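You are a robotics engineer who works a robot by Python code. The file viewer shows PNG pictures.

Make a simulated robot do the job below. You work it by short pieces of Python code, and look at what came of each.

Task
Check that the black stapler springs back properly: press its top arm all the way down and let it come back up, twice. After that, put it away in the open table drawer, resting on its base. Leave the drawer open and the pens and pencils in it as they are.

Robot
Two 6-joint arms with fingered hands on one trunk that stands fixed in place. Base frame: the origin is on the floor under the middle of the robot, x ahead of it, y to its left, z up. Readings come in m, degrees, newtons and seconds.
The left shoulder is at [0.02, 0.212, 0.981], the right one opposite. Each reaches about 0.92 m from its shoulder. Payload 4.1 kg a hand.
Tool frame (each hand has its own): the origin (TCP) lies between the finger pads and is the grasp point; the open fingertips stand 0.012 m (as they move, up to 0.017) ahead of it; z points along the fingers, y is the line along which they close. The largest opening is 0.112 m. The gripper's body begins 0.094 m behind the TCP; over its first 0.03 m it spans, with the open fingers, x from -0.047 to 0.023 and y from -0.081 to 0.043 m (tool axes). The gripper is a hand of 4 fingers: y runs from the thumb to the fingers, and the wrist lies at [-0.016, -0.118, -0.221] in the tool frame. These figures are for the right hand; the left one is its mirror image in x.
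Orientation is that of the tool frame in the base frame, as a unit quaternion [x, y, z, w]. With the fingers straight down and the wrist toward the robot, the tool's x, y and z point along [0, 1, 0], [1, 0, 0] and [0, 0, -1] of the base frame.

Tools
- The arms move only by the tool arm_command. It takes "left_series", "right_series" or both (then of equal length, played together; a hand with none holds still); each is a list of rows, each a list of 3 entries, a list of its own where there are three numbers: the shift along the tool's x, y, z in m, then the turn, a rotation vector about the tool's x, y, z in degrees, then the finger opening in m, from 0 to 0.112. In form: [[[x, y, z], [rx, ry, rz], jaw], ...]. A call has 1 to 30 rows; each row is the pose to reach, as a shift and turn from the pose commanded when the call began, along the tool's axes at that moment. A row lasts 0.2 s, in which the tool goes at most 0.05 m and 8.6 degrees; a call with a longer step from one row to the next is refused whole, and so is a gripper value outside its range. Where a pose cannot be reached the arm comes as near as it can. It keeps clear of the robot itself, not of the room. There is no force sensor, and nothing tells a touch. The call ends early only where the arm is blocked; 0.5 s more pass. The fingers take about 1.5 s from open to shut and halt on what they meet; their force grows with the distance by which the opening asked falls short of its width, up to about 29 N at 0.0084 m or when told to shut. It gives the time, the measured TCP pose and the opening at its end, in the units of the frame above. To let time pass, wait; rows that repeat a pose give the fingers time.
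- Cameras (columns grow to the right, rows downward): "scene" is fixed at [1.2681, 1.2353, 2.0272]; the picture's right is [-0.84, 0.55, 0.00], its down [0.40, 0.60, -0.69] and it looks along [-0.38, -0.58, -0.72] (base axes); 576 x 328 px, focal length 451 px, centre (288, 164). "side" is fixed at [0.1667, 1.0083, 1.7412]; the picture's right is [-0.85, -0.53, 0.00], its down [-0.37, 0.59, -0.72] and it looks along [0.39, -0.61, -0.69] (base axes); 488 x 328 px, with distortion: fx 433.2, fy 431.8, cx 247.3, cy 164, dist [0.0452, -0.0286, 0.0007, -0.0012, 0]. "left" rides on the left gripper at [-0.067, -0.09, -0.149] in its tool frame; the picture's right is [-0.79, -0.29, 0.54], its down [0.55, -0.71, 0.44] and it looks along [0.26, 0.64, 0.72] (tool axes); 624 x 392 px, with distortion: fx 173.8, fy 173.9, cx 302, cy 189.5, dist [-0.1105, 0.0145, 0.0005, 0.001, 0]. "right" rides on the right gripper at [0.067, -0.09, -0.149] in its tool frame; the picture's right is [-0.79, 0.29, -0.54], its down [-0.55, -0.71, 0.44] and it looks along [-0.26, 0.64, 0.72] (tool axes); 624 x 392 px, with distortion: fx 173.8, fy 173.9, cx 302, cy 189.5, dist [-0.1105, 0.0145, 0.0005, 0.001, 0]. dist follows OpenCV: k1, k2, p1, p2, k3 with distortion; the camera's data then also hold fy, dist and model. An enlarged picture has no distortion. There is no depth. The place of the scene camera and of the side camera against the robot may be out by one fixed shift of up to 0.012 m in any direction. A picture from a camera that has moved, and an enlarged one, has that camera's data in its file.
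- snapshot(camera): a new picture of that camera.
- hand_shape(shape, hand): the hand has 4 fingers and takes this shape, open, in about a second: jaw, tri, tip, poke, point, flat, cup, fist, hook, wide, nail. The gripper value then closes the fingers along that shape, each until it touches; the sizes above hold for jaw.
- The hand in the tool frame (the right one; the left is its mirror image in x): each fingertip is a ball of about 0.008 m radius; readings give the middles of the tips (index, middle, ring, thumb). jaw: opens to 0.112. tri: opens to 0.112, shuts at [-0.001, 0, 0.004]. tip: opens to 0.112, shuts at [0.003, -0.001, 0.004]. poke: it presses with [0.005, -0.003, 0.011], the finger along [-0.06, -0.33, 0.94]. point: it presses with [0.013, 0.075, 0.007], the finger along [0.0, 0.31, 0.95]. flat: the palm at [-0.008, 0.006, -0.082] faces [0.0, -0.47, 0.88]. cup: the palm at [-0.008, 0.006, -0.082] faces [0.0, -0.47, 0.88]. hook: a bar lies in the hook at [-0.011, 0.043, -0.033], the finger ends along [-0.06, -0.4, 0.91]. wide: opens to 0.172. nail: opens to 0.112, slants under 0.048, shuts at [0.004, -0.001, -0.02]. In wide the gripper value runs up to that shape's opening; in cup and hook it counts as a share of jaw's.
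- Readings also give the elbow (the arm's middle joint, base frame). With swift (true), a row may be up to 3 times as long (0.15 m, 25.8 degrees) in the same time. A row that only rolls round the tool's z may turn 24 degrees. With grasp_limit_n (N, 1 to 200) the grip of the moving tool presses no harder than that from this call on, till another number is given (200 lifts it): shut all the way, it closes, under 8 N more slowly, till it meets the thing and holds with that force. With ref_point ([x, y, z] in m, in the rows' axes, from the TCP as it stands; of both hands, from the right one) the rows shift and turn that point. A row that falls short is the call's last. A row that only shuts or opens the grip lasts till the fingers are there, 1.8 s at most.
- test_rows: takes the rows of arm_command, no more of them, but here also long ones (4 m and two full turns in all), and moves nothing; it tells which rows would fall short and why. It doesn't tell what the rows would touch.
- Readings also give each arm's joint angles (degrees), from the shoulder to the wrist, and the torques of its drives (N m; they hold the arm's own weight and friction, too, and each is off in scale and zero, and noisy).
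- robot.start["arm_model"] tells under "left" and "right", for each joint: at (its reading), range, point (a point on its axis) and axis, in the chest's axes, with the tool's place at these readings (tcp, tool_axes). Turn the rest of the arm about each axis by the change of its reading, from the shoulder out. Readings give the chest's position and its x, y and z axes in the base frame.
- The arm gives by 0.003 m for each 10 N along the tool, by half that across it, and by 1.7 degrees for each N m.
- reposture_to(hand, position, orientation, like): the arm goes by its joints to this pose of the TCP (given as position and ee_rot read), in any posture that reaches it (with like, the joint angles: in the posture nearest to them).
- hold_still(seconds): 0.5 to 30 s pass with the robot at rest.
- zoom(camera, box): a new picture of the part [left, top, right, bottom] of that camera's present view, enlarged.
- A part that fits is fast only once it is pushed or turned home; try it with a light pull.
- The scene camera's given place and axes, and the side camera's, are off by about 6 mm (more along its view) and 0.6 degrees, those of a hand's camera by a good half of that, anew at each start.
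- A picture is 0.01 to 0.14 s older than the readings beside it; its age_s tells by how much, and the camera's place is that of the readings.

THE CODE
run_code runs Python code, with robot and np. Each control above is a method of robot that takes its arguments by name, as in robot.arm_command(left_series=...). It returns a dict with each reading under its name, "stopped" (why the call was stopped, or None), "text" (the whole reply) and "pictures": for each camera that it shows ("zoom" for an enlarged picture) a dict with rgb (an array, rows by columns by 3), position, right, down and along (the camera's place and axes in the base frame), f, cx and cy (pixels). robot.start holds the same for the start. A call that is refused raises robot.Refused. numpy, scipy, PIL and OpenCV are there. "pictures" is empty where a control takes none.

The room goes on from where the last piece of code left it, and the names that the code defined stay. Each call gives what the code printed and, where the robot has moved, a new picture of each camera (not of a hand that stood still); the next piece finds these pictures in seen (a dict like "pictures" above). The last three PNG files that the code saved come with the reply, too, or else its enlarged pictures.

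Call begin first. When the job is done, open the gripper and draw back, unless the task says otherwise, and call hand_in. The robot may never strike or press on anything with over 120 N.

Request:
begin()

```text
The code runs in /workdir/runs/start0.
time: 0.0
left_position: [0.4444, 0.5009, 1.0236]
left_ee_rot: [0.563, 0.826, -0.001, 0.0]
left_width: 0.1117
left_shape: jaw
left_fingertips: [[-0.0121, 0.0632, 0.0048], [0.0105, 0.0642, 0.0044], [0.034, 0.0644, 0.0008], [0.0002, -0.0636, 0.0021]]
left_joint angles: [18.0, 2.5, 0.0, 108.7, -36.4, 28.5, 23.0]
left_joint torques: [-4.01, -11.56, -0.37, -6.15, -0.9, -0.97, 0.09]
left_elbow: [0.0708, 0.3524, 1.3234]
right_position: [0.5479, -0.0001, 1.0543]
right_ee_rot: [0.563, 0.826, 0.0, 0.0]
right_width: 0.1118
right_shape: jaw
right_fingertips: [[0.0119, 0.0639, 0.0045], [-0.0108, 0.0639, 0.0038], [-0.0337, 0.0637, -0.0005], [-0.0001, -0.064, 0.0015]]
right_joint angles: [-35.8, 28.6, 0.0, 93.2, -38.3, 38.0, 34.7]
right_joint torques: [-3.76, -11.66, -0.6, -6.67, -0.77, -0.68, 0.14]
right_elbow: [0.1884, -0.2037, 1.3134]
chest position: [0.0001, 0.0002, 0.9798]
chest axes: [[1.0, 0.0, 0.0], [0.0, 1.0, 0.0], [0.0, 0.0, 1.0]]
at 0 s; pictures: scene, right, left, side
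```

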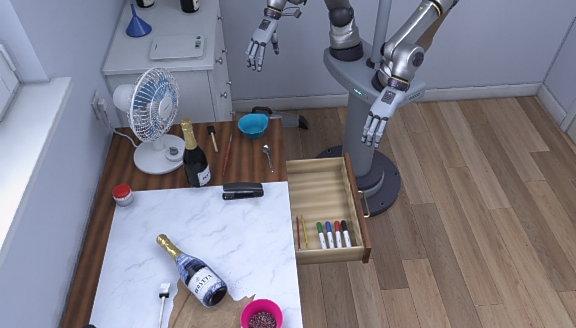

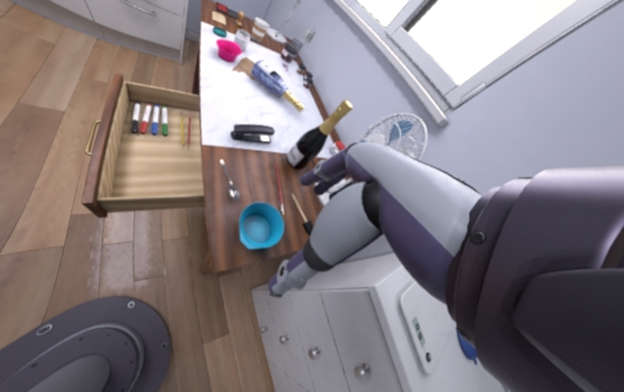

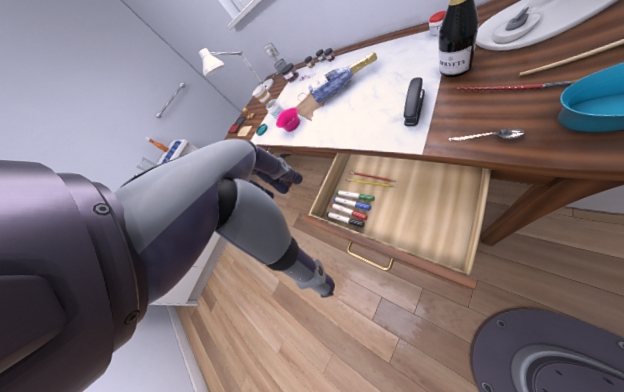

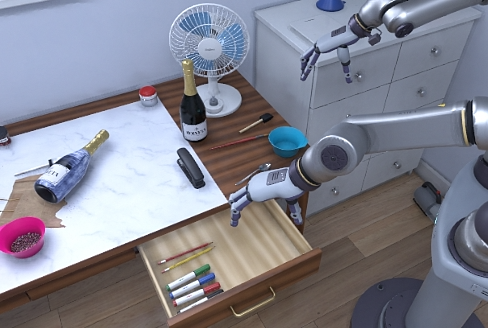

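```python
import json
from PIL import Image
print(robot.start.keys())
for k,v in robot.start['pictures'].items():
    print(k,{a:(b if a!='rgb' else b.shape) for a,b in v.items()})
print(json.dumps(robot.start['arm_model'],default=str))
Z={}
Z['scene']=robot.zoom(camera='scene',box=[200,160,296,220])['pictures']['zoom']
Z['side']=robot.zoom(camera='side',box=[150,135,240,200])['pictures']['zoom']
Z['left']=robot.zoom(camera='left',box=[365,65,465,135])['pictures']['zoom']
for k,v in Z.items():
    print(k,{a:(b if a!='rgb' else b.shape) for a,b in v.items()})
```

```text
dict_keys(['stopped', 'text', 'time', 'left_position', 'left_ee_rot', 'left_width', 'left_shape', 'left_fingertips', 'left_joint angles', 'left_joint torques', 'left_elbow', 'right_position', 'right_ee_rot', 'right_width', 'right_shape', 'right_fingertips', 'right_joint angles', 'right_joint torques', 'right_elbow', 'chest position', 'chest axes', 'pictures', 'arm_model'])
scene {'position': array([1.2681, 1.2353, 2.0272]), 'right': array([-0.836 ,  0.5488,  0.    ]), 'down': array([ 0.3969,  0.6046, -0.6906]), 'along': array([-0.379 , -0.5773, -0.7232]), 'f': 450.6, 'cx': 288.0, 'cy': 164.0, 'age_s': 0.105, 'rgb': (328, 576, 3)}
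right {'position': array([0.441 , 0.0294, 1.2049]), 'right': array([ 0.5562, -0.6327,  0.5388]), 'down': array([-0.4593, -0.7744, -0.4353]), 'along': array([ 0.6926, -0.0053, -0.7213]), 'f': 173.8, 'cx': 302.0, 'cy': 189.5, 'fy': 173.9, 'dist': array([-0.1105,  0.0145,  0.0005,  0.001 ,  0.    ]), 'model': 'radial', 'age_s': 0.051, 'rgb': (392, 624, 3)}
left {'position': array([0.3848, 0.4044, 1.173 ]), 'right': array([ 0.022 , -0.8426, -0.538 ]), 'down': array([-0.8632,  0.2555, -0.4354]), 'along': array([ 0.5044,  0.474 , -0.7217]), 'f': 173.8, 'cx': 302.0, 'cy': 189.5, 'fy': 173.9, 'dist': array([-0.1105,  0.0145,  0.0005,  0.001 ,  0.    ]), 'model': 'radial', 'age_s': 0.021, 'rgb': (392, 624, 3)}
side {'position': array([0.1667, 1.0083, 1.7412]), 'right': array([-0.8453, -0.5344,  0.    ]), 'down': array([-0.3706,  0.5862, -0.7205]), 'along': array([ 0.385 , -0.609 , -0.6935]), 'f': 433.2, 'cx': 247.3, 'cy': 164.0, 'fy': 431.8, 'dist': array([ 0.0452, -0.0286,  0.0007, -0.0012,  0.    ]), 'model': 'radial', 'age_s': 0.106, 'rgb': (328, 488, 3)}
{"left": {"at": [18.0, 2.46, 0.0, 108.69, -36.44, 28.47, 23.05], "range": [[-129.0, 129.0], [-84.0, 118.0], [0.0, 0.0], [2.0, 147.0], [-164.0, 164.0], [-115.0, 115.0], [-172.0, 172.0]], "point": [[0.02, 0.1566, -0.1514], [0.02, 0.2119, 0.0], [0.0246, 0.2516, 0.1043], [0.0697, 0.3541, 0.3423], [0.1619, 0.3827, 0.3334], [0.3284, 0.4715, 0.2646], [0.3677, 0.4869, 0.2087]], "axis": [[0.0, 0.3429, 0.9394], [-0.309, 0.8934, -0.3261], [0.0, 0.0, 0.0], [-0.309, 0.8934, -0.3261], [-0.887, -0.147, 0.4377], [-0.0447, 0.9709, 0.2354], [-0.5606, -0.2194, 0.7985]], "slides": [false, false, false, false, false, false, false], "tcp": [0.4446, 0.4992, 0.0433], "tool_axes": [[-0.3648, 0.9311, -0.0003], [0.9311, 0.3648, 0.0002], [0.0003, -0.0002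, -1.0]]}, "right": {"at": [-35.78, 28.6, 0.0, 93.18, -38.34, 38.02, 34.71], "range": [[-129.0, 129.0], [-84.0, 118.0], [0.0, 0.0], [2.0, 147.0], [-164.0, 164.0], [-115.0, 115.0], [-172.0, 172.0]], "point": [[0.02, -0.1566, -0.1514], [0.02, -0.2119, 0.0], [0.0634, -0.2162, 0.1028], [0.1904, -0.2026, 0.3328], [0.2679, -0.1445, 0.3365], [0.4449, -0.0584, 0.2959], [0.4841, -0.043, 0.24]], "axis": [[0.0, 0.3429, -0.9394], [-0.5847, 0.7621, 0.2782], [0.0, 0.0, 0.0], [-0.5847, 0.7621, 0.2782], [0.6896, 0.6475, -0.3244], [-0.7237, 0.5991, -0.3426], [0.5602, 0.22, -0.7986]], "slides": [false, false, false, false, false, false, false], "tcp": [0.5489, 0.0002, 0.0746], "tool_axes": [[-0.3654, 0.9309, 0.0001], [0.9309, 0.3654, 0.0], [0.0, 0.0001, -1.0]]}}
scene {'position': array([1.2681, 1.2353, 2.0272]), 'right': array([-0.836 ,  0.5488,  0.    ]), 'down': array([ 0.3969,  0.6046, -0.6906]), 'along': array([-0.379 , -0.5773, -0.7232]), 'f': 2463.2, 'cx': 506.7, 'cy': 21.9, 'age_s': 0.105, 'rgb': (328, 576, 3)}
side {'position': array([0.1667, 1.0083, 1.7412]), 'right': array([-0.8453, -0.5344,  0.    ]), 'down': array([-0.3706,  0.5862, -0.7205]), 'along': array([ 0.385 , -0.609 , -0.6935]), 'f': 2176.2, 'cx': 506.0, 'cy': 146.1, 'age_s': 0.106, 'rgb': (327, 488, 3)}
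left {'position': array([0.3848, 0.4044, 1.173 ]), 'right': array([ 0.022 , -0.8426, -0.538 ]), 'down': array([-0.8632,  0.2555, -0.4354]), 'along': array([ 0.5044,  0.474 , -0.7217]), 'f': 729.9, 'cx': -230.3, 'cy': 622.9, 'age_s': 0.021, 'rgb': (388, 624, 3)}
at 0 s; pictures: 002_zoom.png, 003_zoom.png, 004_zoom.png
```

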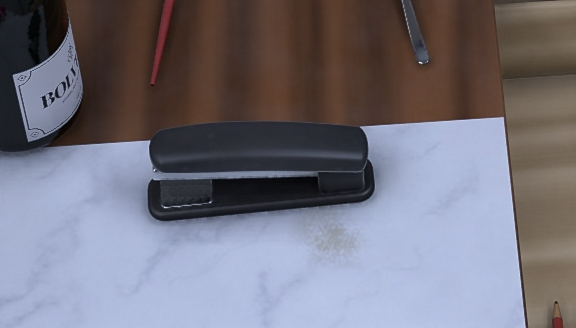

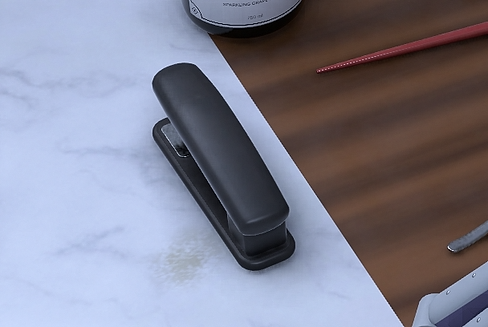

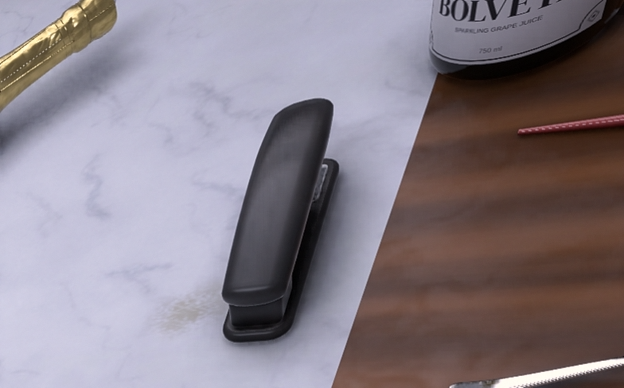

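```python
import cv2
from scipy.spatial.transform import Rotation as R
np.set_printoptions(precision=4,suppress=True,linewidth=150)
def ray(c,u,v):
    if 'dist' in c and c['dist'] is not None:
        K=np.array([[c['f'],0,c['cx']],[0,c.get('fy',c['f']),c['cy']],[0,0,1]])
        x,y=cv2.undistortPointsIter(np.array([[[u,v]]],float),K,np.array(c['dist'],float),None,None,(3,100,1e-9))[0,0]
    else:
        x=(u-c['cx'])/c['f'];y=(v-c['cy'])/c.get('fy',c['f'])
    d=x*np.array(c['right'])+y*np.array(c['down'])+np.array(c['along'])
    return np.array(c['position']),d/np.linalg.norm(d)
def onz(c,u,v,z):
    o,d=ray(c,u,v);return o+d*(z-o[2])/d[2]
def tri(*obs):
    A=np.zeros((3,3));b=np.zeros(3);rs=[ray(*o) for o in obs]
    for o,d in rs:
        M=np.eye(3)-np.outer(d,d);A+=M;b+=M@o
    p=np.linalg.solve(A,b)
    return p,np.array([np.linalg.norm(np.cross(p-o,d)) for o,d in rs])
def proj(c,p):
    q=np.array(p)-c['position'];q=np.array([q@c['right'],q@c['down'],q@c['along']])
    x,y=q[0]/q[2],q[1]/q[2]
    if 'dist' in c and c['dist'] is not None:
        k1,k2,p1,p2,k3=c['dist'];r=x*x+y*y;s=1+k1*r+k2*r*r+k3*r**3
        x,y=x*s+2*p1*x*y+p2*(r+2*x*x),y*s+p1*(r+2*y*y)+2*p2*x*y
    return np.array([c['cx']+c['f']*x,c['cy']+c.get('fy',c['f'])*y])
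S0=robot.start['pictures']
print('red tip',tri((Z['scene'],153,85),(Z['side'],317,71),(Z['left'],518,132)))
Z['right']=robot.zoom(camera='right',box=[205,105,305,170])['pictures']['zoom']
Z['scene_d']=robot.zoom(camera='scene',box=[240,140,420,280])['pictures']['zoom']
Z['side_d']=robot.zoom(camera='side',box=[120,185,340,328])['pictures']['zoom']
```

```text
red tip (array([0.8478, 0.1636, 0.7722]), array([0.0102, 0.0016, 0.0103]))
at 0 s; pictures: 005_zoom.png, 006_zoom.png, 007_zoom.png
```

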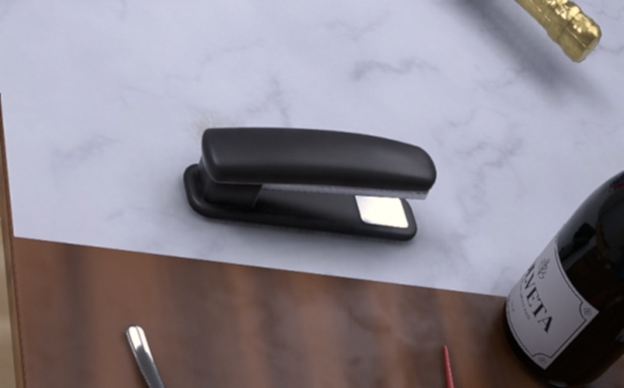

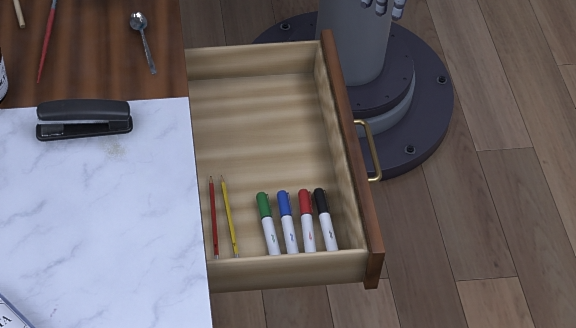

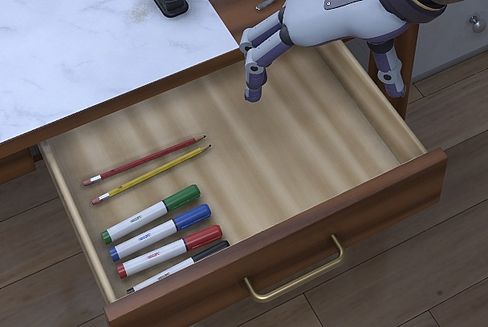

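```python
print('red tip LR',tri((Z['right'],446,346),(Z['left'],518,132)))
print('red tip all',tri((Z['right'],446,346),(Z['left'],518,132),(Z['scene'],153,85),(Z['side'],317,71)))
print('spoon end',tri((Z['right'],134,327),(Z['scene'],423,63),(Z['side'],448,248)))
print('mat corner',tri((Z['right'],14,237),(Z['scene'],504,117),(Z['side_d'],238,47)))
Z['left_d']=robot.zoom(camera='left',box=[290,130,510,300])['pictures']['zoom']
Z['right_d']=robot.zoom(camera='right',box=[70,65,250,230])['pictures']['zoom']
```

```text
red tip LR (array([0.8659, 0.1605, 0.7474]), array([0.0002, 0.0002]))
red tip all (array([0.8494, 0.1592, 0.7678]), array([0.0044, 0.0113, 0.0099, 0.0031]))
spoon end (array([0.686 , 0.2415, 0.771 ]), array([0.0033, 0.0073, 0.0086]))
mat corner (array([0.6673, 0.3114, 0.7675]), array([0.0052, 0.0089, 0.0099]))
at 0 s; pictures: 008_zoom.png, 009_zoom.png
```

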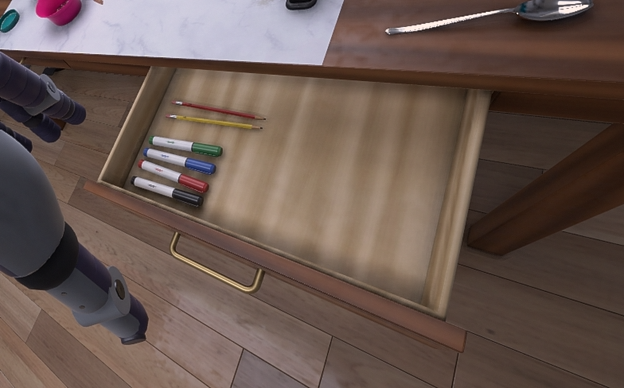

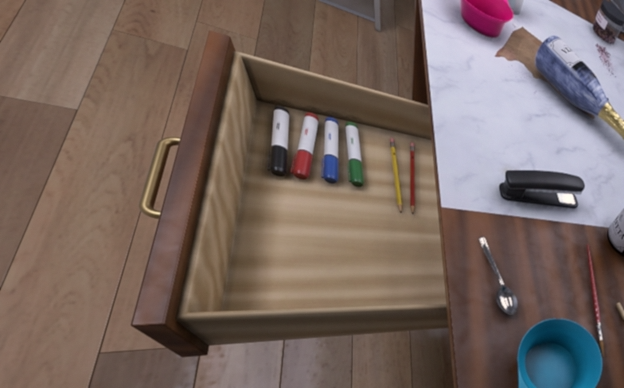

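```python
from scipy.optimize import least_squares
def corr(c,x,name):
    # x: 3 shift, 3 rot in the camera's own axes
    M=np.array([c['right'],c['down'],c['along']]).T
    M2=M@R.from_rotvec(x[3:]).as_matrix()
    d=dict(c);d['position']=np.array(c['position'])+M@x[:3];d['right'],d['down'],d['along']=M2.T
    return d
CN=['scene','side','left','right']
OBS={
'redtip':[('right',Z['right'],446,346),('left',Z['left'],518,132),('scene',Z['scene'],153,85),('side',Z['side'],317,71)],
'spoon':[('right',Z['right'],134,327),('scene',Z['scene'],423,63),('side',Z['side'],448,248),('left',Z['left_d'],386,31)],
'mat':[('right',Z['right'],14,237),('scene',Z['scene'],504,117),('left',Z['left_d'],322,66),('side',Z['side_d'],238,47)],
'rp':[('scene',Z['scene_d'],211,176),('side',Z['side_d'],206,136),('left',Z['left_d'],266,119),('right',Z['right_d'],413,214)],
'yp':[('scene',Z['scene_d'],221,175),('side',Z['side_d'],211,145),('left',Z['left_d'],263,128),('right',Z['right_d'],401,213)],
'dfR':[('scene',Z['scene_d'],331,30),('side',Z['side_d'],447,158),('left',Z['left_d'],465,333),('right',Z['right_d'],132,324)],
'dfL':[('scene',Z['scene_d'],385,253),('side',Z['side_d'],108,321),('right',Z['right_d'],209,31)],
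}
def BA(OBS,verbose=True):
    names=list(OBS);P0=np.array([tri(*[o[1:] for o in OBS[n]])[0] for n in names])
    sig={'scene':[.008,.008,.01,.008,.008,.008],'side':[.008,.008,.01,.008,.008,.008],'left':[.002]*3+[.004]*3,'right':[.002]*3+[.004]*3}
    def res(x,det=False):
        X={n:x[6*i:6*i+6] for i,n in enumerate(CN)};P=x[24:].reshape(-1,3);r=[];D={}
        for n,p in zip(names,P):
            for cn,c,u,v in OBS[n]:
                e=(proj(corr(c,X[cn],cn),p)-[u,v]);s=1.5 if cn in('scene','side') else np.hypot(1.3,c['f']*0.0012)
                r+=list(e/s);D.setdefault(n,[]).append((cn,np.round(e,1).tolist()))
        for n in CN:r+=list(X[n]/sig[n])
        return D if det else np.array(r)
    s=least_squares(res,np.r_[np.zeros(24),P0.ravel()],loss='soft_l1',x_scale=0.01)
    X={n:s.x[6*i:6*i+6] for i,n in enumerate(CN)};P=dict(zip(names,s.x[24:].reshape(-1,3)))
    if verbose:
        D=res(s.x,True)
        for n in names:print(n,P[n],D[n])
        for n in CN:print(n,X[n][:3],np.degrees(X[n][3:]))
    return X,P
X,P=BA(OBS)
```

```text
redtip [0.8635 0.1604 0.7496] [('right', [-0.2, 0.9]), ('left', [-0.8, 0.1]), ('scene', [-0.2, -0.8]), ('side', [0.0, -0.3])]
spoon [0.6982 0.249  0.7496] [('right', [0.7, -0.4]), ('scene', [0.7, 0.3]), ('side', [0.2, 0.7]), ('left', [0.6, -0.8])]
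mat [0.6785 0.3197 0.747 ] [('right', [-0.5, -0.4]), ('scene', [-0.3, 0.7]), ('left', [0.7, -1.3]), ('side', [1.2, 0.3])]
rp [0.6869 0.3966 0.6296] [('scene', [-0.1, 0.1]), ('side', [-0.7, -0.0]), ('left', [0.7, -0.3]), ('right', [-0.8, -0.0])]
yp [0.672  0.4047 0.6295] [('scene', [0.2, 0.3]), ('side', [-0.3, -0.0]), ('left', [0.7, -0.4]), ('right', [-0.4, -0.1])]
dfR [0.3747 0.3071 0.7176] [('scene', [0.1, -1.2]), ('side', [-1.1, -2.2]), ('left', [-1.0, 12.6]), ('right', [0.5, 0.4])]
dfL [0.5924 0.6997 0.7132] [('scene', [-0.6, 0.0]), ('side', [0.3, 0.4]), ('right', [0.1, -0.3])]
scene [-0.0029  0.0077 -0.0012] [-0.8021 -0.1303  0.6198]
side [-0.0012  0.004   0.0109] [-0.2034 -0.2933 -0.2605]
left [-0.0004  0.0001 -0.001 ] [0.0314 0.0752 0.0251]
right [-0.      0.0001  0.0003] [ 0.0688 -0.0575  0.0081]
at 0 s; pictures: none, as the robot has not moved
```

```python
def C(cn,c):return corr(c,X[cn],cn)
zt=0.748
cs,csd,cl,cr=[C(n,Z[n]) for n in ['scene','side','left','right']]
print('base')
for nm,c,pts in [('scene',cs,[(150,215),(160,221),(260,212),(368,200),(375,190)]),('side',csd,[(153,135),(240,264),(252,270),(290,257),(296,246)]),('left',cl,[(223,330),(232,341),(280,338),(290,326),(339,170)]),('right',cr,[(186,195),(200,214),(300,228),(410,240),(417,232)])]:
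    print(nm,[onz(c,u,v,zt+0.002)[:2] for u,v in pts])
print('nose top',tri((cs,152,148),(csd,172,66),(cl,305,102),(cr,432,165)))
print('rear top',tri((cs,364,146),(csd,266,219),(cl,253,290),(cr,204,155)))
print('anvil', tri((cs,187,195),(cr,382,212)))
cd=C('right',Z['right_d']);ld=C('left',Z['left_d']);sd=C('scene',Z['scene_d'])
print('table edge',[onz(cd,u,v,zt)[:2] for u,v in [(421,0),(440,207),(455,387)]])
print('drawer floor corners',[onz(cd,u,v,0.626)[:2] for u,v in [(256,100),(222,310)]],[onz(sd,u,v,0.626)[:2] for u,v in [(314,72),(189,80)]])
print('side top',tri((cd,181,317),(sd,320,42),(ld,432,316)),tri((cd,237,53),(sd,366,251),(ld,103,181)))
print('markers tips',[onz(cd,u,v,0.634)[:2] for u,v in [(279,175),(300,178),(330,183),(357,186)]])
print('bottle base',[onz(C('side',S0['side']),u,v,zt)[:2] for u,v in [(196,141),(183,134),(207,133)]])
print('bottle top',tri((C('side',S0['side']),187,61),(C('scene',S0['scene']),186,121),(C('right',S0['right']),348,104)))
```

```text
base
scene [array([0.9194, 0.2616]), array([0.9163, 0.2697]), array([0.8581, 0.3   ]), array([0.7938, 0.3312]), array([0.7856, 0.3266])]
side [array([0.9162, 0.2688]), array([0.7983, 0.3289]), array([0.7891, 0.3289]), array([0.776 , 0.3077]), array([0.7785, 0.2982])]
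left [array([0.8   , 0.3303]), array([0.7878, 0.3283]), array([0.7755, 0.3053]), array([0.782 , 0.2981]), array([0.8985, 0.2369])]
right [array([0.7787, 0.314 ]), array([0.7778, 0.2998]), array([0.8309, 0.2711]), array([0.9   , 0.2371]), array([0.9102, 0.2406])]
nose top (array([0.9062, 0.2536, 0.8031]), array([0.0009, 0.0008, 0.0007, 0.0011]))
rear top (array([0.7851, 0.315 , 0.784 ]), array([0.0003, 0.0008, 0.0026, 0.0033]))
anvil (array([0.8925, 0.2618, 0.7529]), array([0.0009, 0.0009]))
table edge [array([0.9376, 0.7839]), array([0.6765, 0.32  ]), array([0.5403, 0.0811])]
drawer floor corners [array([0.6074, 0.6704]), array([0.4236, 0.3412])] [array([0.4041, 0.3085]), array([0.5987, 0.1997])]
side top (array([0.3985, 0.3113, 0.6986]), array([0.002 , 0.003 , 0.0042])) (array([0.606 , 0.6752, 0.6996]), array([0.0013, 0.0016, 0.0022]))
markers tips [array([0.5631, 0.5157]), array([0.5827, 0.5045]), array([0.6119, 0.4861]), array([0.6419, 0.4711])]
bottle base [array([0.9287, 0.151 ]), array([0.9899, 0.1458]), array([0.9224, 0.0959])]
bottle top (array([0.9469, 0.1304, 1.0421]), array([0.0017, 0.0006, 0.0022]))
at 0 s; pictures: none, as the robot has not moved
```

```python
AM=robot.start['arm_model'];CH=np.array([0,0,0.98])
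def fk(h,q,full=False):
    m=AM[h];Rm=np.eye(3);t=np.zeros(3);pts=[]
    for i in range(7):
        ax=np.array(m['axis'][i]);p=np.array(m['point'][i]);pts.append(Rm@p+t+CH)
        if np.linalg.norm(ax)<.5:continue
        Ri=R.from_rotvec(ax/np.linalg.norm(ax)*np.radians(q[i]-m['at'][i])).as_matrix()
        t=t+Rm@(p-Ri@p);Rm=Rm@Ri
    T=np.array(m['tool_axes']).T
    o=(Rm@np.array(m['tcp'])+t+CH,Rm@T)
    return o+(pts,) if full else o
IDX=[0,1,3,4,5,6]
def ik(h,p,M,q0=None):
    q0=np.array(AM[h]['at'] if q0 is None else q0,float);rg=np.array(AM[h]['range'])[IDX]
    def f(x):
        q=np.zeros(7);q[IDX]=x;pp,MM=fk(h,q)
        return np.r_[(pp-p)*1000,np.degrees(R.from_matrix(MM@M.T).as_rotvec())*3]
    s=least_squares(f,np.clip(q0[IDX],rg[:,0]+.1,rg[:,1]-.1),bounds=(rg[:,0],rg[:,1]))
    q=np.zeros(7);q[IDX]=s.x;return np.round(q,1),round(float(np.linalg.norm(s.fun)),2)
UP=np.array([0,0,1.])
def dirv(deg):return np.array([np.cos(np.radians(deg)),np.sin(np.radians(deg)),0])
def ori(yaw_y,tx=0,ty=0):
    # y axis heading yaw_y, z down; tx: lean z toward +y ; ty: lean z toward -x
    y=dirv(yaw_y);z=-UP;x=np.cross(y,z)
    return np.array([x,y,z]).T@R.from_euler('y',-ty,degrees=True).as_matrix()@R.from_euler('x',-tx,degrees=True).as_matrix()
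sa=dirv(-27.3);sb=dirv(62.7);sc=np.array([0.848,0.284,0])
ta=dirv(-29.5);tb=dirv(60.5);to=np.array([0.678,0.320,0])
print('press')
for yaw in (-10,0,10):
  for tx in (25,30,35,40,45):
    M=ori(yaw,tx);tip=sc+sa*0.045+UP*0.78
    p=tip-M@np.array([-0.005,-0.003,0.011])
    print(yaw,tx,ik('left',p,M))
print('grasp')
for off in (0,-0.02):
  for tx in (0,10):
    for ty in (25,30,35,40,45):
        M=ori(62.7,tx,ty);p=sc+sa*off+UP*0.778
        print(off,tx,ty,ik('left',p,M))
print('place')
for yaw in (60.5,30,0,-29.5):
    for ty in (0,35):
        M=ori(yaw,0,ty);p=to-0.11*ta-0.03*tb+UP*0.656
        print(yaw,ty,p,ik('left',p,M))
```

```text
press
-10 25 (array([  11.8,   81.6,    0. ,   31.8, -113.4,  -10.1,   85.9]), 9.71)
-10 30 (array([ 11.2,  83. ,   0. ,  31. , -97.4, -11.2,  70.4]), 0.0)
-10 35 (array([  8.1,  79.9,   0. ,  39.2, -51.3, -13.4,  25.5]), 0.0)
-10 40 (array([  8.1,  79.5,   0. ,  42.4, -39.1, -20.1,  13.3]), 0.0)
-10 45 (array([  8.7,  80. ,   0. ,  44.5, -34.4, -27.4,   8.2]), 0.0)
0 25 (array([  6.2,  81.3,   0. ,  34.1, -81.1,   3.8,  60.5]), 0.88)
0 30 (array([  2.5,  92.8,   0. ,   3.4, -19.4,  16.3,  -0.8]), 0.0)
0 35 (array([  3.8,  79.6,   0. ,  29.8,  22.4,  -3.5, -42.5]), 4.62)
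0 40 (array([  3.5,  78.7,   0. ,  39.2,   3.6, -15.7, -23.8]), 0.0)
0 45 (array([  4.2,  78.9,   0. ,  44.6,  -3.3, -26. , -17.4]), 0.0)
10 25 (array([   9.2,   86.8,    0. ,    7.4,  153.1,  -19.6, -172. ]), 7.59)
10 30 (array([   8.9,   84.5,    0. ,   13.4,  142.3,  -13.2, -161.2]), 0.0)
10 35 (array([   6.1,   80.8,    0. ,   21.2,  100. ,   -9.4, -118.2]), 0.0)
10 40 (array([  1.7,  79.9,   0. ,  31.1,  45.5, -17. , -62.3]), 0.0)
10 45 (array([  1.1,  80.2,   0. ,  38.8,  24.9, -27. , -41.5]), 0.0)
grasp
0 0 25 (array([ -0.7,  84.3,   0. ,  25. , -62.6,  43.1, 102.3]), 5.0)
0 0 30 (array([  1.2,  77.4,   0. ,  42.3, -75.7,  34.9, 120.4]), 0.0)
0 0 35 (array([  3.9,  73.1,   0. ,  54.1, -93.9,  28.9, 141.4]), 0.0)
0 0 40 (array([  7.7,  75.4,   0. ,  29.1, 123.6, -27.9, -80.6]), 0.0)
0 0 45 (array([  7.9,  73.6,   0. ,  35. , 113.6, -21.9, -67.1]), 0.0)
0 10 25 (array([ -1.6,  84.6,   0. ,  31.2, -81. ,  46.3, 119.9]), 0.0)
0 10 30 (array([  3. ,  88.1,   0. ,   2. , 121.3, -47.4, -90.9]), 1.25)
0 10 35 (array([  2.8,  80.2,   0. ,  20.9, 110. , -39.6, -72.2]), 0.0)
0 10 40 (array([  2.8,  77.4,   0. ,  29.2, 100.9, -35.1, -58.2]), 0.0)
0 10 45 (array([  2.7,  75.9,   0. ,  34.8,  90.8, -32.1, -43.8]), 0.0)
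-0.02 0 25 (array([  0.8,  75.1,   0. ,  45.4, -73.5,  38.5, 116.3]), 0.0)
-0.02 0 30 (array([  3.2,  70.8,   0. ,  56.9, -88.6,  32.1, 134.5]), 0.0)
-0.02 0 35 (array([   5.8,   68.5,    0. ,   63.6, -104.7,   28.2,  152.3]), 0.0)
-0.02 0 40 (array([  7.9,  70.6,   0. ,  39.1, 114.8, -25.2, -70.8]), 0.0)
-0.02 0 45 (array([  7.9,  69.5,   0. ,  43.4, 102.9, -20.5, -55.6]), 0.0)
-0.02 10 25 (array([  0.3,  75. ,   0. ,  52.6, -93.6,  44.1, 136.4]), 0.0)
-0.02 10 30 (array([  2.7,  76.9,   0. ,  26.6, 109.1, -42.3, -73.7]), 0.0)
-0.02 10 35 (array([  2.8,  74.3,   0. ,  34.1, 101.4, -37.7, -61.2]), 0.0)
-0.02 10 40 (array([  2.9,  72.7,   0. ,  39.7,  92.5, -34.3, -48. ]), 0.0)
-0.02 10 45 (array([  2.8,  71.8,   0. ,  44.2,  82.2, -32.4, -33.7]), 0.0)
place
60.5 0 [0.5675 0.3481 0.656 ] (array([  12. ,   56.8,    0. ,  111.4, -115.2,   49.4,  155.1]), 0.0)
60.5 35 [0.5675 0.3481 0.656 ] (array([ 13.8,  57.9,   0. , 112.4,  25. , -50.3,  23. ]), 0.0)
30 0 [0.5675 0.3481 0.656 ] (array([  22.3,   53.3,    0. ,  113.7, -149.1,   38.1,  148.4]), 0.0)
30 35 [0.5675 0.3481 0.656 ] (array([ 24.8,  54.5,   0. , 112.8, -18.5, -37.5,  28.1]), 0.0)
0 0 [0.5675 0.3481 0.656 ] (array([ 15.6,  52.6,   0. ,  98.4,  26. , -13.4, -50. ]), 0.0)
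0 35 [0.5675 0.3481 0.656 ] (array([ 35.4,  56.9,   0. , 100.5, -85. , -31.2,  61. ]), 0.0)
-29.5 0 [0.5675 0.3481 0.656 ] (array([ 23.7,  52.1,   0. , 105.5, -61.4, -14.2,   5. ]), 0.0)
-29.5 35 [0.5675 0.3481 0.656 ] (array([ 29.5,  71.5,   0. ,  43.5,  34.6,  66.1, -65. ]), 0.0)
at 0 s; pictures: none, as the robot has not moved
```

```python
from scipy.spatial.transform import Slerp
ST={'last':robot.start}
CMD={h:[np.array(robot.start[h+'_position']),R.from_quat(robot.start[h+'_ee_rot']).as_matrix(),0.112] for h in('left','right')}
def meas(h='left',r=None):
    r=r or ST['last'];return np.array(r[h+'_position']),R.from_quat(r[h+'_ee_rot']).as_matrix()
def rows_to(h,ways,step=0.03,ang=6,jaw=None,hold=0):
    p0,M0,j0=CMD[h];j=j0 if jaw is None else jaw;rows=[];pp,MM=p0,M0
    for p,M in ways:
        rv=R.from_matrix(MM.T@M).as_rotvec()
        n=max(1,int(np.ceil(max(np.linalg.norm(p-pp)/step,np.degrees(np.linalg.norm(rv))/ang)-1e-6)))
        for i in range(1,n+1):
            pi=pp+(p-pp)*i/n;Mi=MM@R.from_rotvec(rv*i/n).as_matrix()
            rows.append([(M0.T@(pi-p0)).tolist(),np.degrees(R.from_matrix(M0.T@Mi).as_rotvec()).tolist(),float(j)])
        pp,MM=p,M
    rows+= [rows[-1]]*hold
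    return rows,j
def rep(r,h='left'):
    p,M=meas(h,r);c=CMD[h]
    print('t',r['time'],'stop',r['stopped'],'p',p,'err',np.round((p-c[0])*1000,1),'rot',np.round(np.degrees(R.from_matrix(M@c[1].T).as_rotvec()),1),'w',r[h+'_width'],'q',r[h+'_joint angles'],'tq',r[h+'_joint torques'])
def go(h,*ways,step=0.03,ang=6,jaw=None,hold=0,quiet=False,**kw):
    ways=[(np.array(p,float),M) for p,M in ways]
    rows,j=rows_to(h,ways,step,ang,jaw,hold)
    assert len(rows)<=30,len(rows)
    r=robot.arm_command(**{h+'_series':rows},**kw);ST['last']=r
    CMD[h]=[ways[-1][0],ways[-1][1],j]
    if not quiet or r['stopped']:rep(r,h)
    if r['stopped']:print(r['text'])
    return r
def test(h,*ways,**kw):
    rows,j=rows_to(h,[(np.array(p,float),M) for p,M in ways],**kw)
    r=robot.test_rows(**{h+'_series':rows});print(len(rows),r['text']);return r
r=robot.hand_shape(shape='poke',hand='left');ST['last']=r;print(r['text'])
Mp=ori(-15,35)
test('left',([0.70,0.36,0.95],Mp),([0.89,0.262,0.86],Mp),([0.89,0.262,0.78],Mp))
```

```text
time: 1.6
left_position: [0.4444, 0.5009, 1.0236]
left_ee_rot: [0.563, 0.826, -0.001, 0.0]
left_width: 0.0001
left_shape: poke
left_fingertips: [[-0.0069, 0.0118, 0.0064], [0.0107, -0.0137, -0.0305], [0.0277, -0.0182, -0.0367], [-0.0425, 0.0416, -0.0345]]
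left_joint angles: [18.0, 2.5, 0.0, 108.7, -36.5, 28.5, 23.1]
left_joint torques: [-3.86, -11.67, -0.37, -6.1, -0.96, -1.06, 0.11]
left_elbow: [0.0708, 0.3524, 1.3234]
right_position: [0.5479, -0.0001, 1.0543]
right_ee_rot: [0.563, 0.826, 0.0, 0.0]
right_width: 0.1118
right_shape: jaw
right_fingertips: [[0.0119, 0.0639, 0.0045], [-0.0108, 0.0639, 0.0038], [-0.0337, 0.0637, -0.0005], [-0.0001, -0.064, 0.0015]]
right_joint angles: [-35.8, 28.6, 0.0, 93.2, -38.3, 38.0, 34.7]
right_joint torques: [-3.29, -11.6, -0.58, -6.74, -0.74, -0.72, 0.12]
right_elbow: [0.1884, -0.2037, 1.3134]
chest position: [0.0001, 0.0002, 0.9798]
chest axes: [[1.0, 0.0, 0.0], [0.0, 1.0, 0.0], [0.0, 0.0, 1.0]]
22 left hand would fall short: row 5, 6, 22 (row 5: the arm can't take that pose from this posture; short by 0.023 m and 4.0 degrees; no clear posture reaches the last pose from here)
left fingertips at the last pose, as now bent (base frame): [[0.902, 0.25, 0.782], [0.865, 0.278, 0.798], [0.863, 0.297, 0.801], [0.893, 0.215, 0.832]]
at 2 s; pictures: scene, left, side
```

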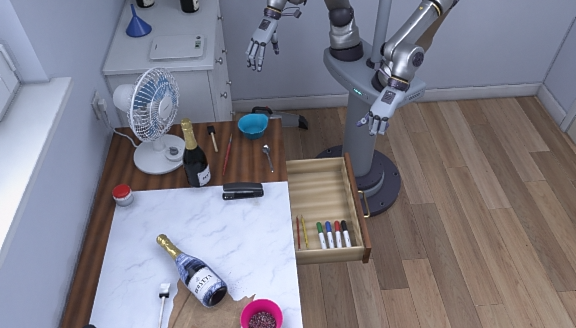

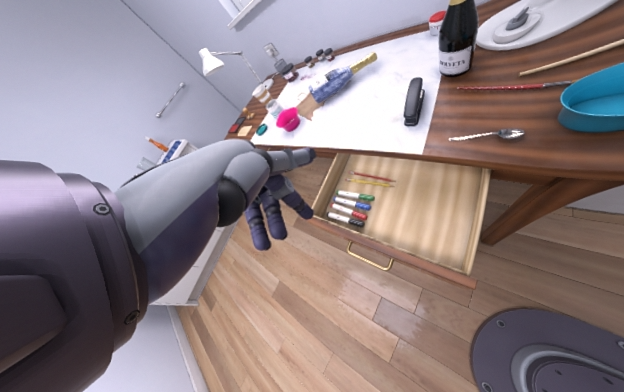

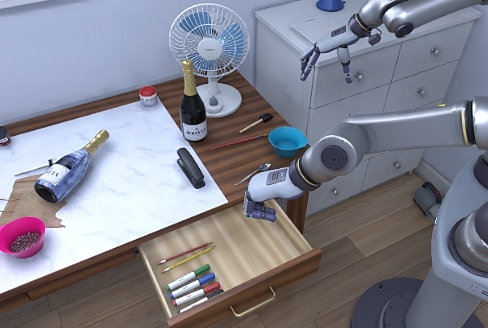

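```python
r=robot.hold_still(seconds=1);ST['last']=r;print(r['left_fingertips'],r['left_width'])
CMD['left'][2]=0.0
def ik_all(h,p,M,n=14):
    rng=np.random.default_rng(0);rg=np.array(AM[h]['range']);out=[]
    for i in range(n):
        q0=np.array([10,70,0,50,0,0,0.]);q0[4]=rng.uniform(-160,160);q0[5]=rng.uniform(-60,60);q0[6]=rng.uniform(-160,160)
        q,e=ik(h,p,M,q0)
        if e<0.1 and not any(np.abs(q-o).max()<2 for o in out):out.append(q)
    return out
for yaw in (-27,-15,0,15):
  for tx in (30,35,40,45):
    M=ori(yaw,tx);tip=sc+sa*0.04+UP*0.78
    p=tip-M@np.array([-0.005,-0.003,0.011])
    print(yaw,tx,[q.tolist() for q in ik_all('left',p,M,8)])
```

```text
[[-0.0077, 0.0107, 0.0075], [0.0111, -0.0143, -0.034], [0.0267, -0.0206, -0.0456], [-0.042, 0.0425, -0.0332]] 0.0001
-27 30 []
-27 35 []
-27 40 []
-27 45 []
-15 30 []
-15 35 [[11.7, 81.0, 0.0, 37.2, -74.9, -18.7, 45.6]]
-15 40 [[15.6, 97.1, 0.0, 4.5, -106.2, -25.1, 79.6], [11.2, 80.1, 0.0, 41.6, -57.6, -23.7, 28.5]]
-15 45 [[11.5, 80.7, 0.0, 43.4, -49.8, -29.9, 20.6]]
0 30 []
0 35 []
0 40 [[13.0, 78.4, 0.0, 30.6, 129.0, 10.6, -151.9], [3.7, 77.3, 0.0, 42.5, 2.5, -17.7, -22.8]]
0 45 [[14.9, 78.8, 0.0, 36.9, 145.4, 21.5, -169.2], [4.5, 77.7, 0.0, 47.3, -3.6, -27.5, -17.2]]
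15 30 [[6.1, 83.1, 0.0, 14.8, 121.0, -17.8, -137.8], [7.4, 77.8, 0.0, 45.6, -138.5, 21.3, 124.6]]
15 35 [[3.2, 80.3, 0.0, 23.5, 85.2, -16.7, -101.1], [8.7, 77.5, 0.0, 48.1, -153.5, 25.9, 138.5]]
15 40 [[0.7, 79.8, 0.0, 31.7, 52.7, -22.4, -67.7], [9.6, 77.9, 0.0, 49.8, -163.0, 31.5, 147.0]]
15 45 [[-0.1, 80.4, 0.0, 37.9, 34.9, -30.4, -49.6]]
at 3 s; pictures: scene, side
```

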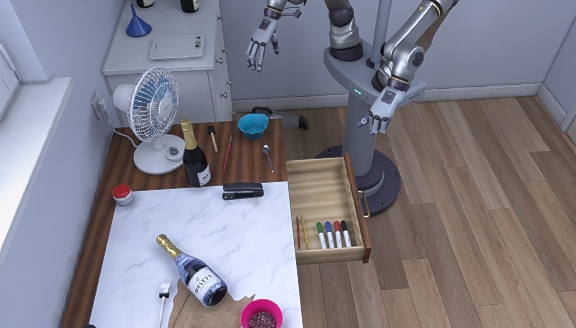

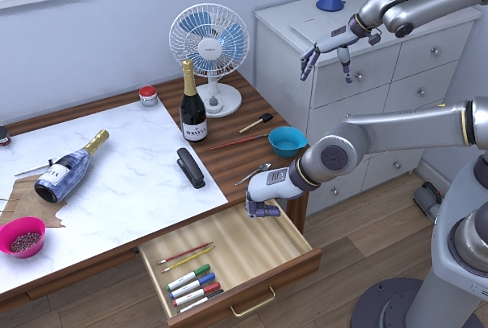

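```python
Mp=ori(-10,40);FT=np.array([-0.0077,0.0107,0.0075])
q=np.array([8,80,0,42,-39,-20,13.])
for tip in [sc+sa*0.05+UP*0.78,sc+sa*0.05+UP*0.82,sc+sa*0.05+UP*0.86,np.array([0.82,0.31,0.9]),np.array([0.74,0.36,0.95])]:
    q,e=ik('left',tip-Mp@FT,Mp,q);print(tip,q,e)
def repo(h,p,M,like=None):
    kw={} if like is None else {'like':[float(a) for a in like]}
    r=robot.reposture_to(hand=h,position=[float(a) for a in p],orientation=R.from_matrix(M).as_quat().tolist(),**kw);ST['last']=r
    CMD[h][0]=np.array(p,float);CMD[h][1]=M;rep(r,h);return r
r=repo('left',np.array([0.74,0.36,0.95])-Mp@FT,Mp,q)
print(r['left_fingertips'])
```

```text
[0.8924 0.2611 0.78  ] [  8.6  80.    0.   43.  -38.2 -21.3  12. ] 0.0
[0.8924 0.2611 0.82  ] [  7.3  74.9   0.   47.1 -37.  -19.8  11.5] 0.0
[0.8924 0.2611 0.86  ] [  6.1  70.6   0.   49.4 -37.6 -17.6  12.7] 0.0
[0.82 0.31 0.9 ] [  9.7  53.1   0.   76.8 -31.9 -27.4   4.4] 0.0
[0.74 0.36 0.95] [ 15.   37.9   0.   95.5 -37.4 -32.6   6.7] 0.0
t 4.6 stop None p [0.7295 0.3699 0.9479] err [ 1.   0.1 -1. ] rot [ 0.2 -0.1  0.1] w 0.0001 q [14.8, 38.0, 0.0, 95.7, -36.7, -32.6, 6.0] tq [-7.12, -19.89, -0.64, -5.45, -0.54, -1.65, 0.13]
[[-0.0077, 0.0107, 0.0075], [0.0111, -0.0143, -0.034], [0.0267, -0.0211, -0.0465], [-0.0433, 0.042, -0.0338]]
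at 5 s; pictures: scene, left, side
```

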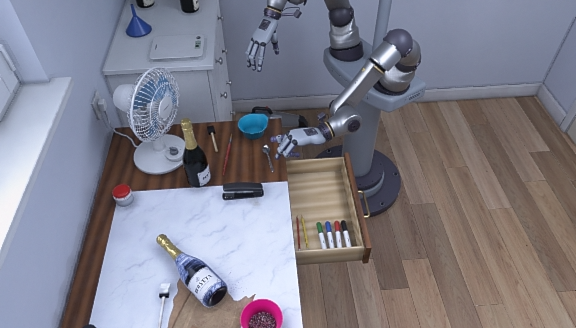

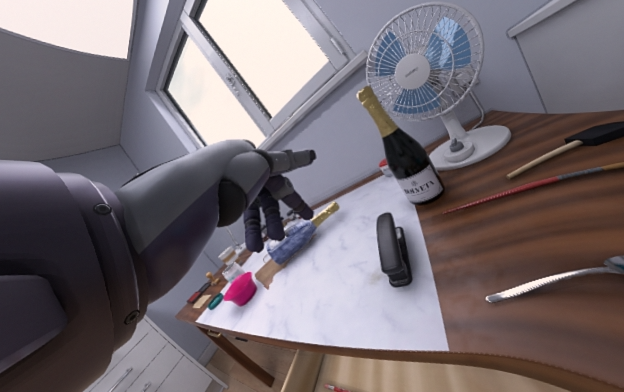

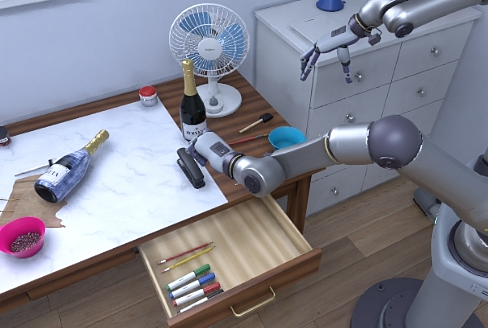

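```python
def zoom(cam,box,save=None):
    return robot.zoom(camera=cam,box=[int(b) for b in box])['pictures']['zoom']
Z['L1']=zoom('left',[340,180,532,300])
r=go('left',(np.array([0.83,0.295,0.87])-Mp@FT,Mp),hold=1)
s=robot.snapshot(camera='left')['pictures']['left']
print([proj(s,p) for p in [sc+sa*0.07+UP*0.8,sc-sa*0.07+UP*0.75]])
Z['L2']=zoom('left',[290,190,530,340])
```

```text
t 6.3 stop None p [0.8192 0.3045 0.8692] err [ 0.7 -0.3  0.3] rot [ 0.2 -0.1  0.1] w 0.0001 q [9.0, 57.5, 0.0, 73.8, -28.7, -28.3, 1.3] tq [-9.02, -23.76, -0.47, -5.34, -0.5, -1.62, 0.08]
[array([354.0767, 218.185 ]), array([362.9328, 325.6536])]
at 6 s; pictures: scene, left, side, 017_zoom.png, 020_zoom.png
```

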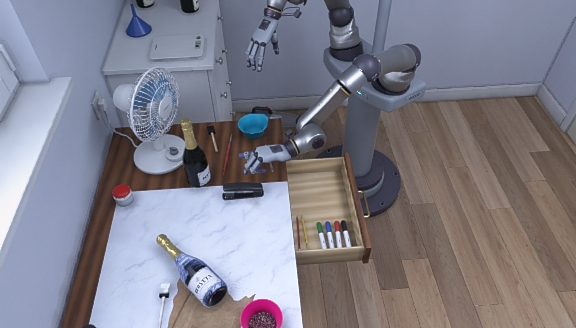

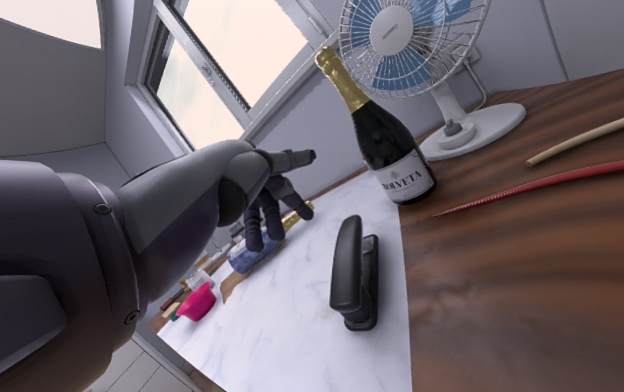

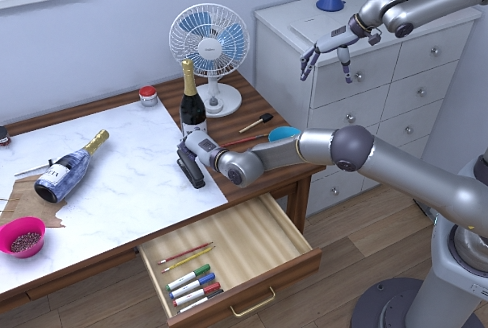

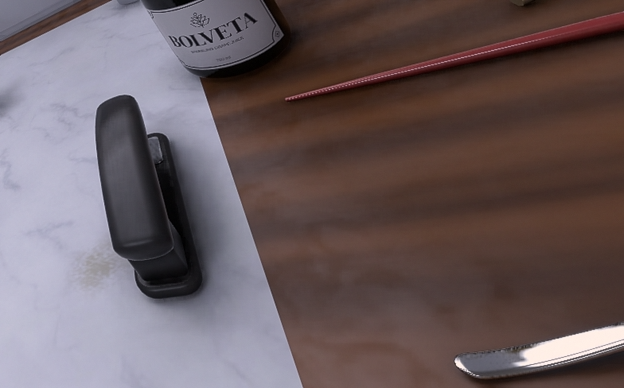

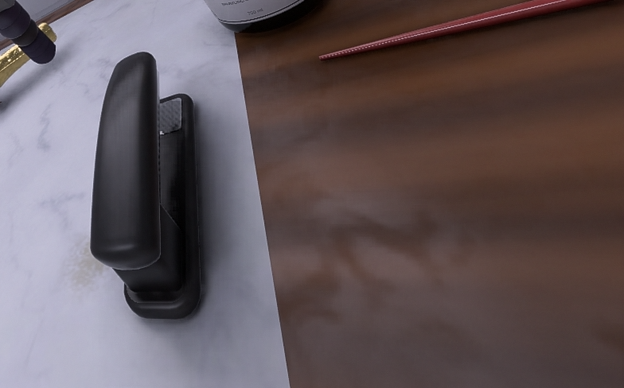

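```python
OBS['redtip']+=[('left',Z['L1'],285,99),('left',Z['L2'],319,58)]
OBS['spoon']+=[('left',Z['L1'],455,363)]
OBS['dfR']=[o for o in OBS['dfR'] if o[0]!='left']
X,P=BA(OBS)
def draw(cn,c,lines,scale=2,crop=None):
    im=cv2.resize(np.ascontiguousarray(c['rgb']),None,fx=scale,fy=scale,interpolation=cv2.INTER_CUBIC);im=(255*(im/255.)**0.6).astype(np.uint8);cc=C(cn,c)
    for L,col in lines:
        pts=np.array([(proj(cc,p)+0.0)*scale for p in L]).round().astype(np.int32)
        cv2.polylines(im,[pts],False,col,1,cv2.LINE_AA)
    if crop:im=im[crop[1]*scale:crop[3]*scale,crop[0]*scale:crop[2]*scale]
    return im
def smodel(c,a,z0=0.748):
    b=np.cross(UP,a);c=np.array([c[0],c[1],z0])
    f=lambda l,w,h:c+a*l+b*w+UP*h
    return [([f(-.075,-.02,0),f(.075,-.02,0),f(.075,.02,0),f(-.075,.02,0),f(-.075,-.02,0)],(0,255,0)),
            ([f(-.07,0,.04),f(-.03,0,.051),f(0,0,.056),f(.04,0,.059),f(.065,0,.057)],(255,0,0)),
            ([f(-.07,-.017,.032),f(.068,-.017,.045),f(.068,.017,.045),f(-.07,.017,.032),f(-.07,-.017,.032)],(255,255,0))]
def grid(ims,name,cols=2):
    h=max(i.shape[0] for i in ims);w=max(i.shape[1] for i in ims);rows=(len(ims)+cols-1)//cols
    G=np.zeros((h*rows,w*cols,3),np.uint8)
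    for k,i in enumerate(ims):G[k//cols*h:k//cols*h+i.shape[0],k%cols*w:k%cols*w+i.shape[1]]=i
    Image.fromarray(G).save(name)
L=smodel(sc,sa)
grid([draw('scene',Z['scene'],L,2,(130,80,400,260)),draw('right',Z['right'],L,2,(170,90,450,270)),draw('side',Z['side'],L,2,(100,40,370,290)),draw('left',Z['L2'],L,2,(20,30,290,340))],'m.png')
```

```text
redtip [0.861  0.1599 0.7524] [('right', [0.3, 0.4]), ('left', [-0.2, -0.1]), ('scene', [-0.0, -0.6]), ('side', [-0.0, -0.2]), ('left', [-0.2, 1.0]), ('left', [-0.0, -0.0])]
spoon [0.6964 0.2486 0.7518] [('right', [0.6, -0.5]), ('scene', [0.4, 0.2]), ('side', [0.1, 0.4]), ('left', [0.2, -0.3]), ('left', [0.1, -0.0])]
mat [0.6768 0.3192 0.7489] [('right', [-0.6, -0.2]), ('scene', [-0.5, 0.5]), ('left', [0.1, -0.8]), ('side', [1.3, 0.1])]
rp [0.6856 0.3958 0.6314] [('scene', [-0.2, 0.0]), ('side', [-0.4, -0.2]), ('left', [0.2, 0.0]), ('right', [-0.5, 0.2])]
yp [0.6707 0.4039 0.6312] [('scene', [0.2, 0.2]), ('side', [-0.1, -0.2]), ('left', [0.1, -0.1]), ('right', [-0.1, 0.1])]
dfR [0.3726 0.3089 0.7164] [('scene', [0.5, -0.0]), ('side', [-1.6, -0.4]), ('right', [-0.2, 0.5])]
dfL [0.5917 0.6999 0.7147] [('scene', [-0.2, -0.1]), ('side', [0.5, 0.5]), ('right', [0.4, -0.4])]
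scene [-0.0024  0.0049 -0.0009] [-0.8275 -0.0882  0.8973]
side [-0.0008  0.0054  0.0081] [-0.1106 -0.225  -0.0662]
left [ 0.0005  0.     -0.002 ] [ 0.0184  0.1208 -0.0583]
right [ 0.0001 -0.0001 -0.0014] [ 0.0251 -0.0895  0.0485]
at 6 s; pictures: m.png
```

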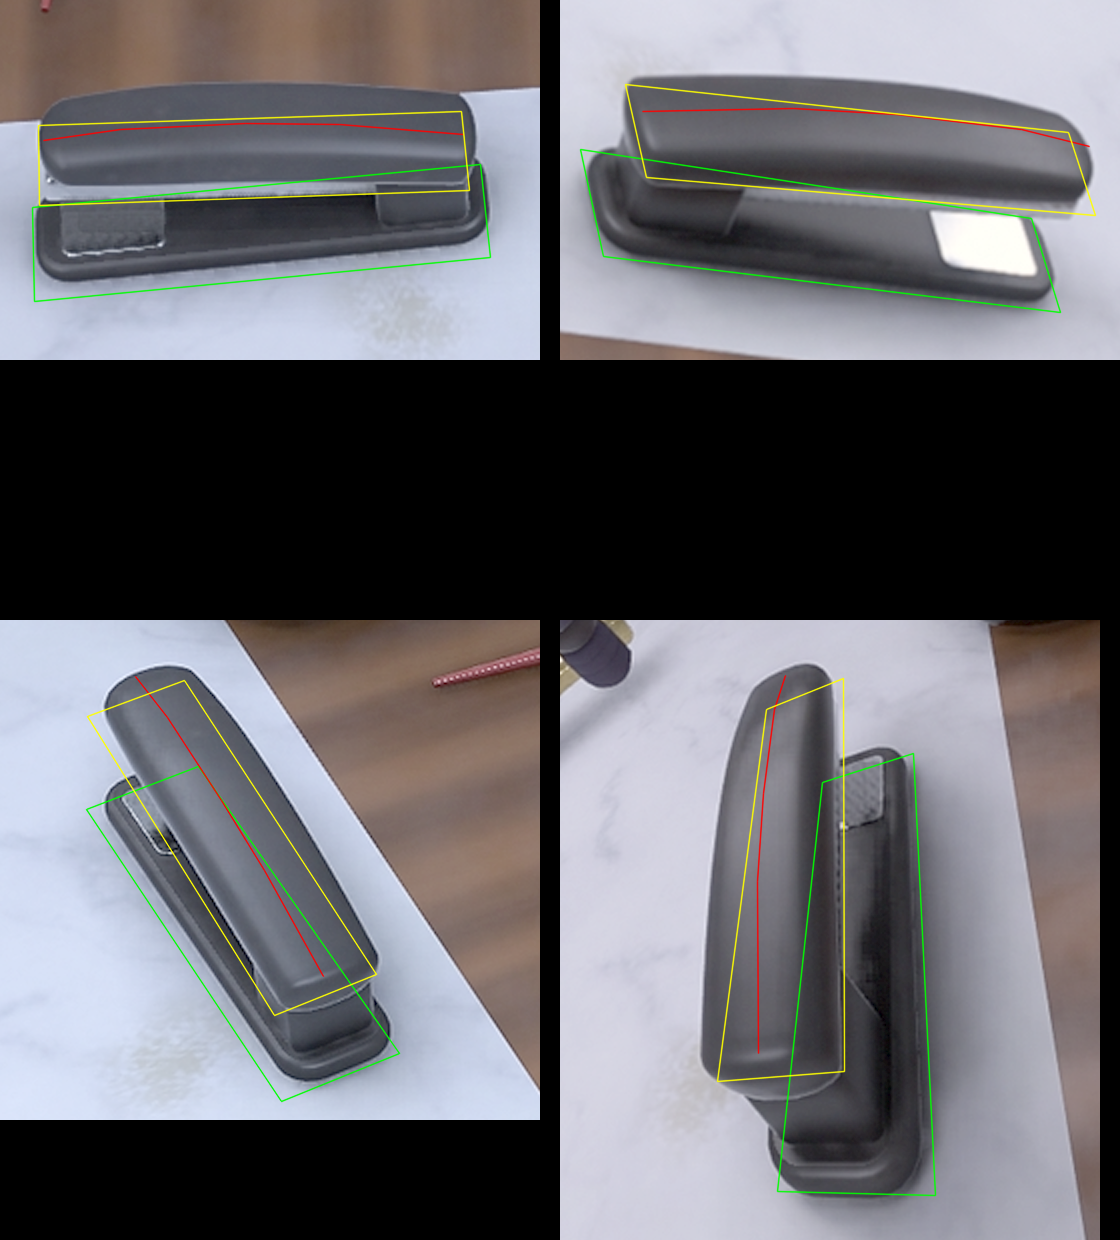

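```python
sc=np.array([0.8465,0.2843,0]);zt=0.750
pp=sc+sa*0.043
def tipw(r=None,i=0,h='left'):
    r=r or ST['last'];p,M=meas(h,r);return p+M@np.array(r[h+'_fingertips'][i])
r=go('left',(pp+UP*0.86-Mp@FT,Mp),(pp+UP*0.828-Mp@FT,Mp),step=0.02,hold=1)
print(pp,tipw(),[tipw(i=i) for i in(1,2,3)])
Z['L3']=zoom('left',[250,150,410,280])
Z['R3']=zoom('right',[205,95,305,160])
Z['S3']=zoom('scene',[200,150,296,210])
```

```text
t 8.2 stop None p [0.8734 0.276  0.8271] err [0.2 1.6 0.2] rot [ 0.2 -0.1  0.1] w 0.0001 q [7.3, 71.9, 0.0, 51.8, -33.7, -21.1, 7.9] tq [-10.08, -25.76, -0.61, -5.93, -0.54, -1.5, 0.09]
[0.8847 0.2646 0.    ] [0.8844 0.2661 0.8285] [array([0.843 , 0.2925, 0.844 ]), array([0.8326, 0.3101, 0.8492]), array([0.8761, 0.2313, 0.8798])]
at 8 s; pictures: scene, left, side, 023_zoom.png, 024_zoom.png, 025_zoom.png
```

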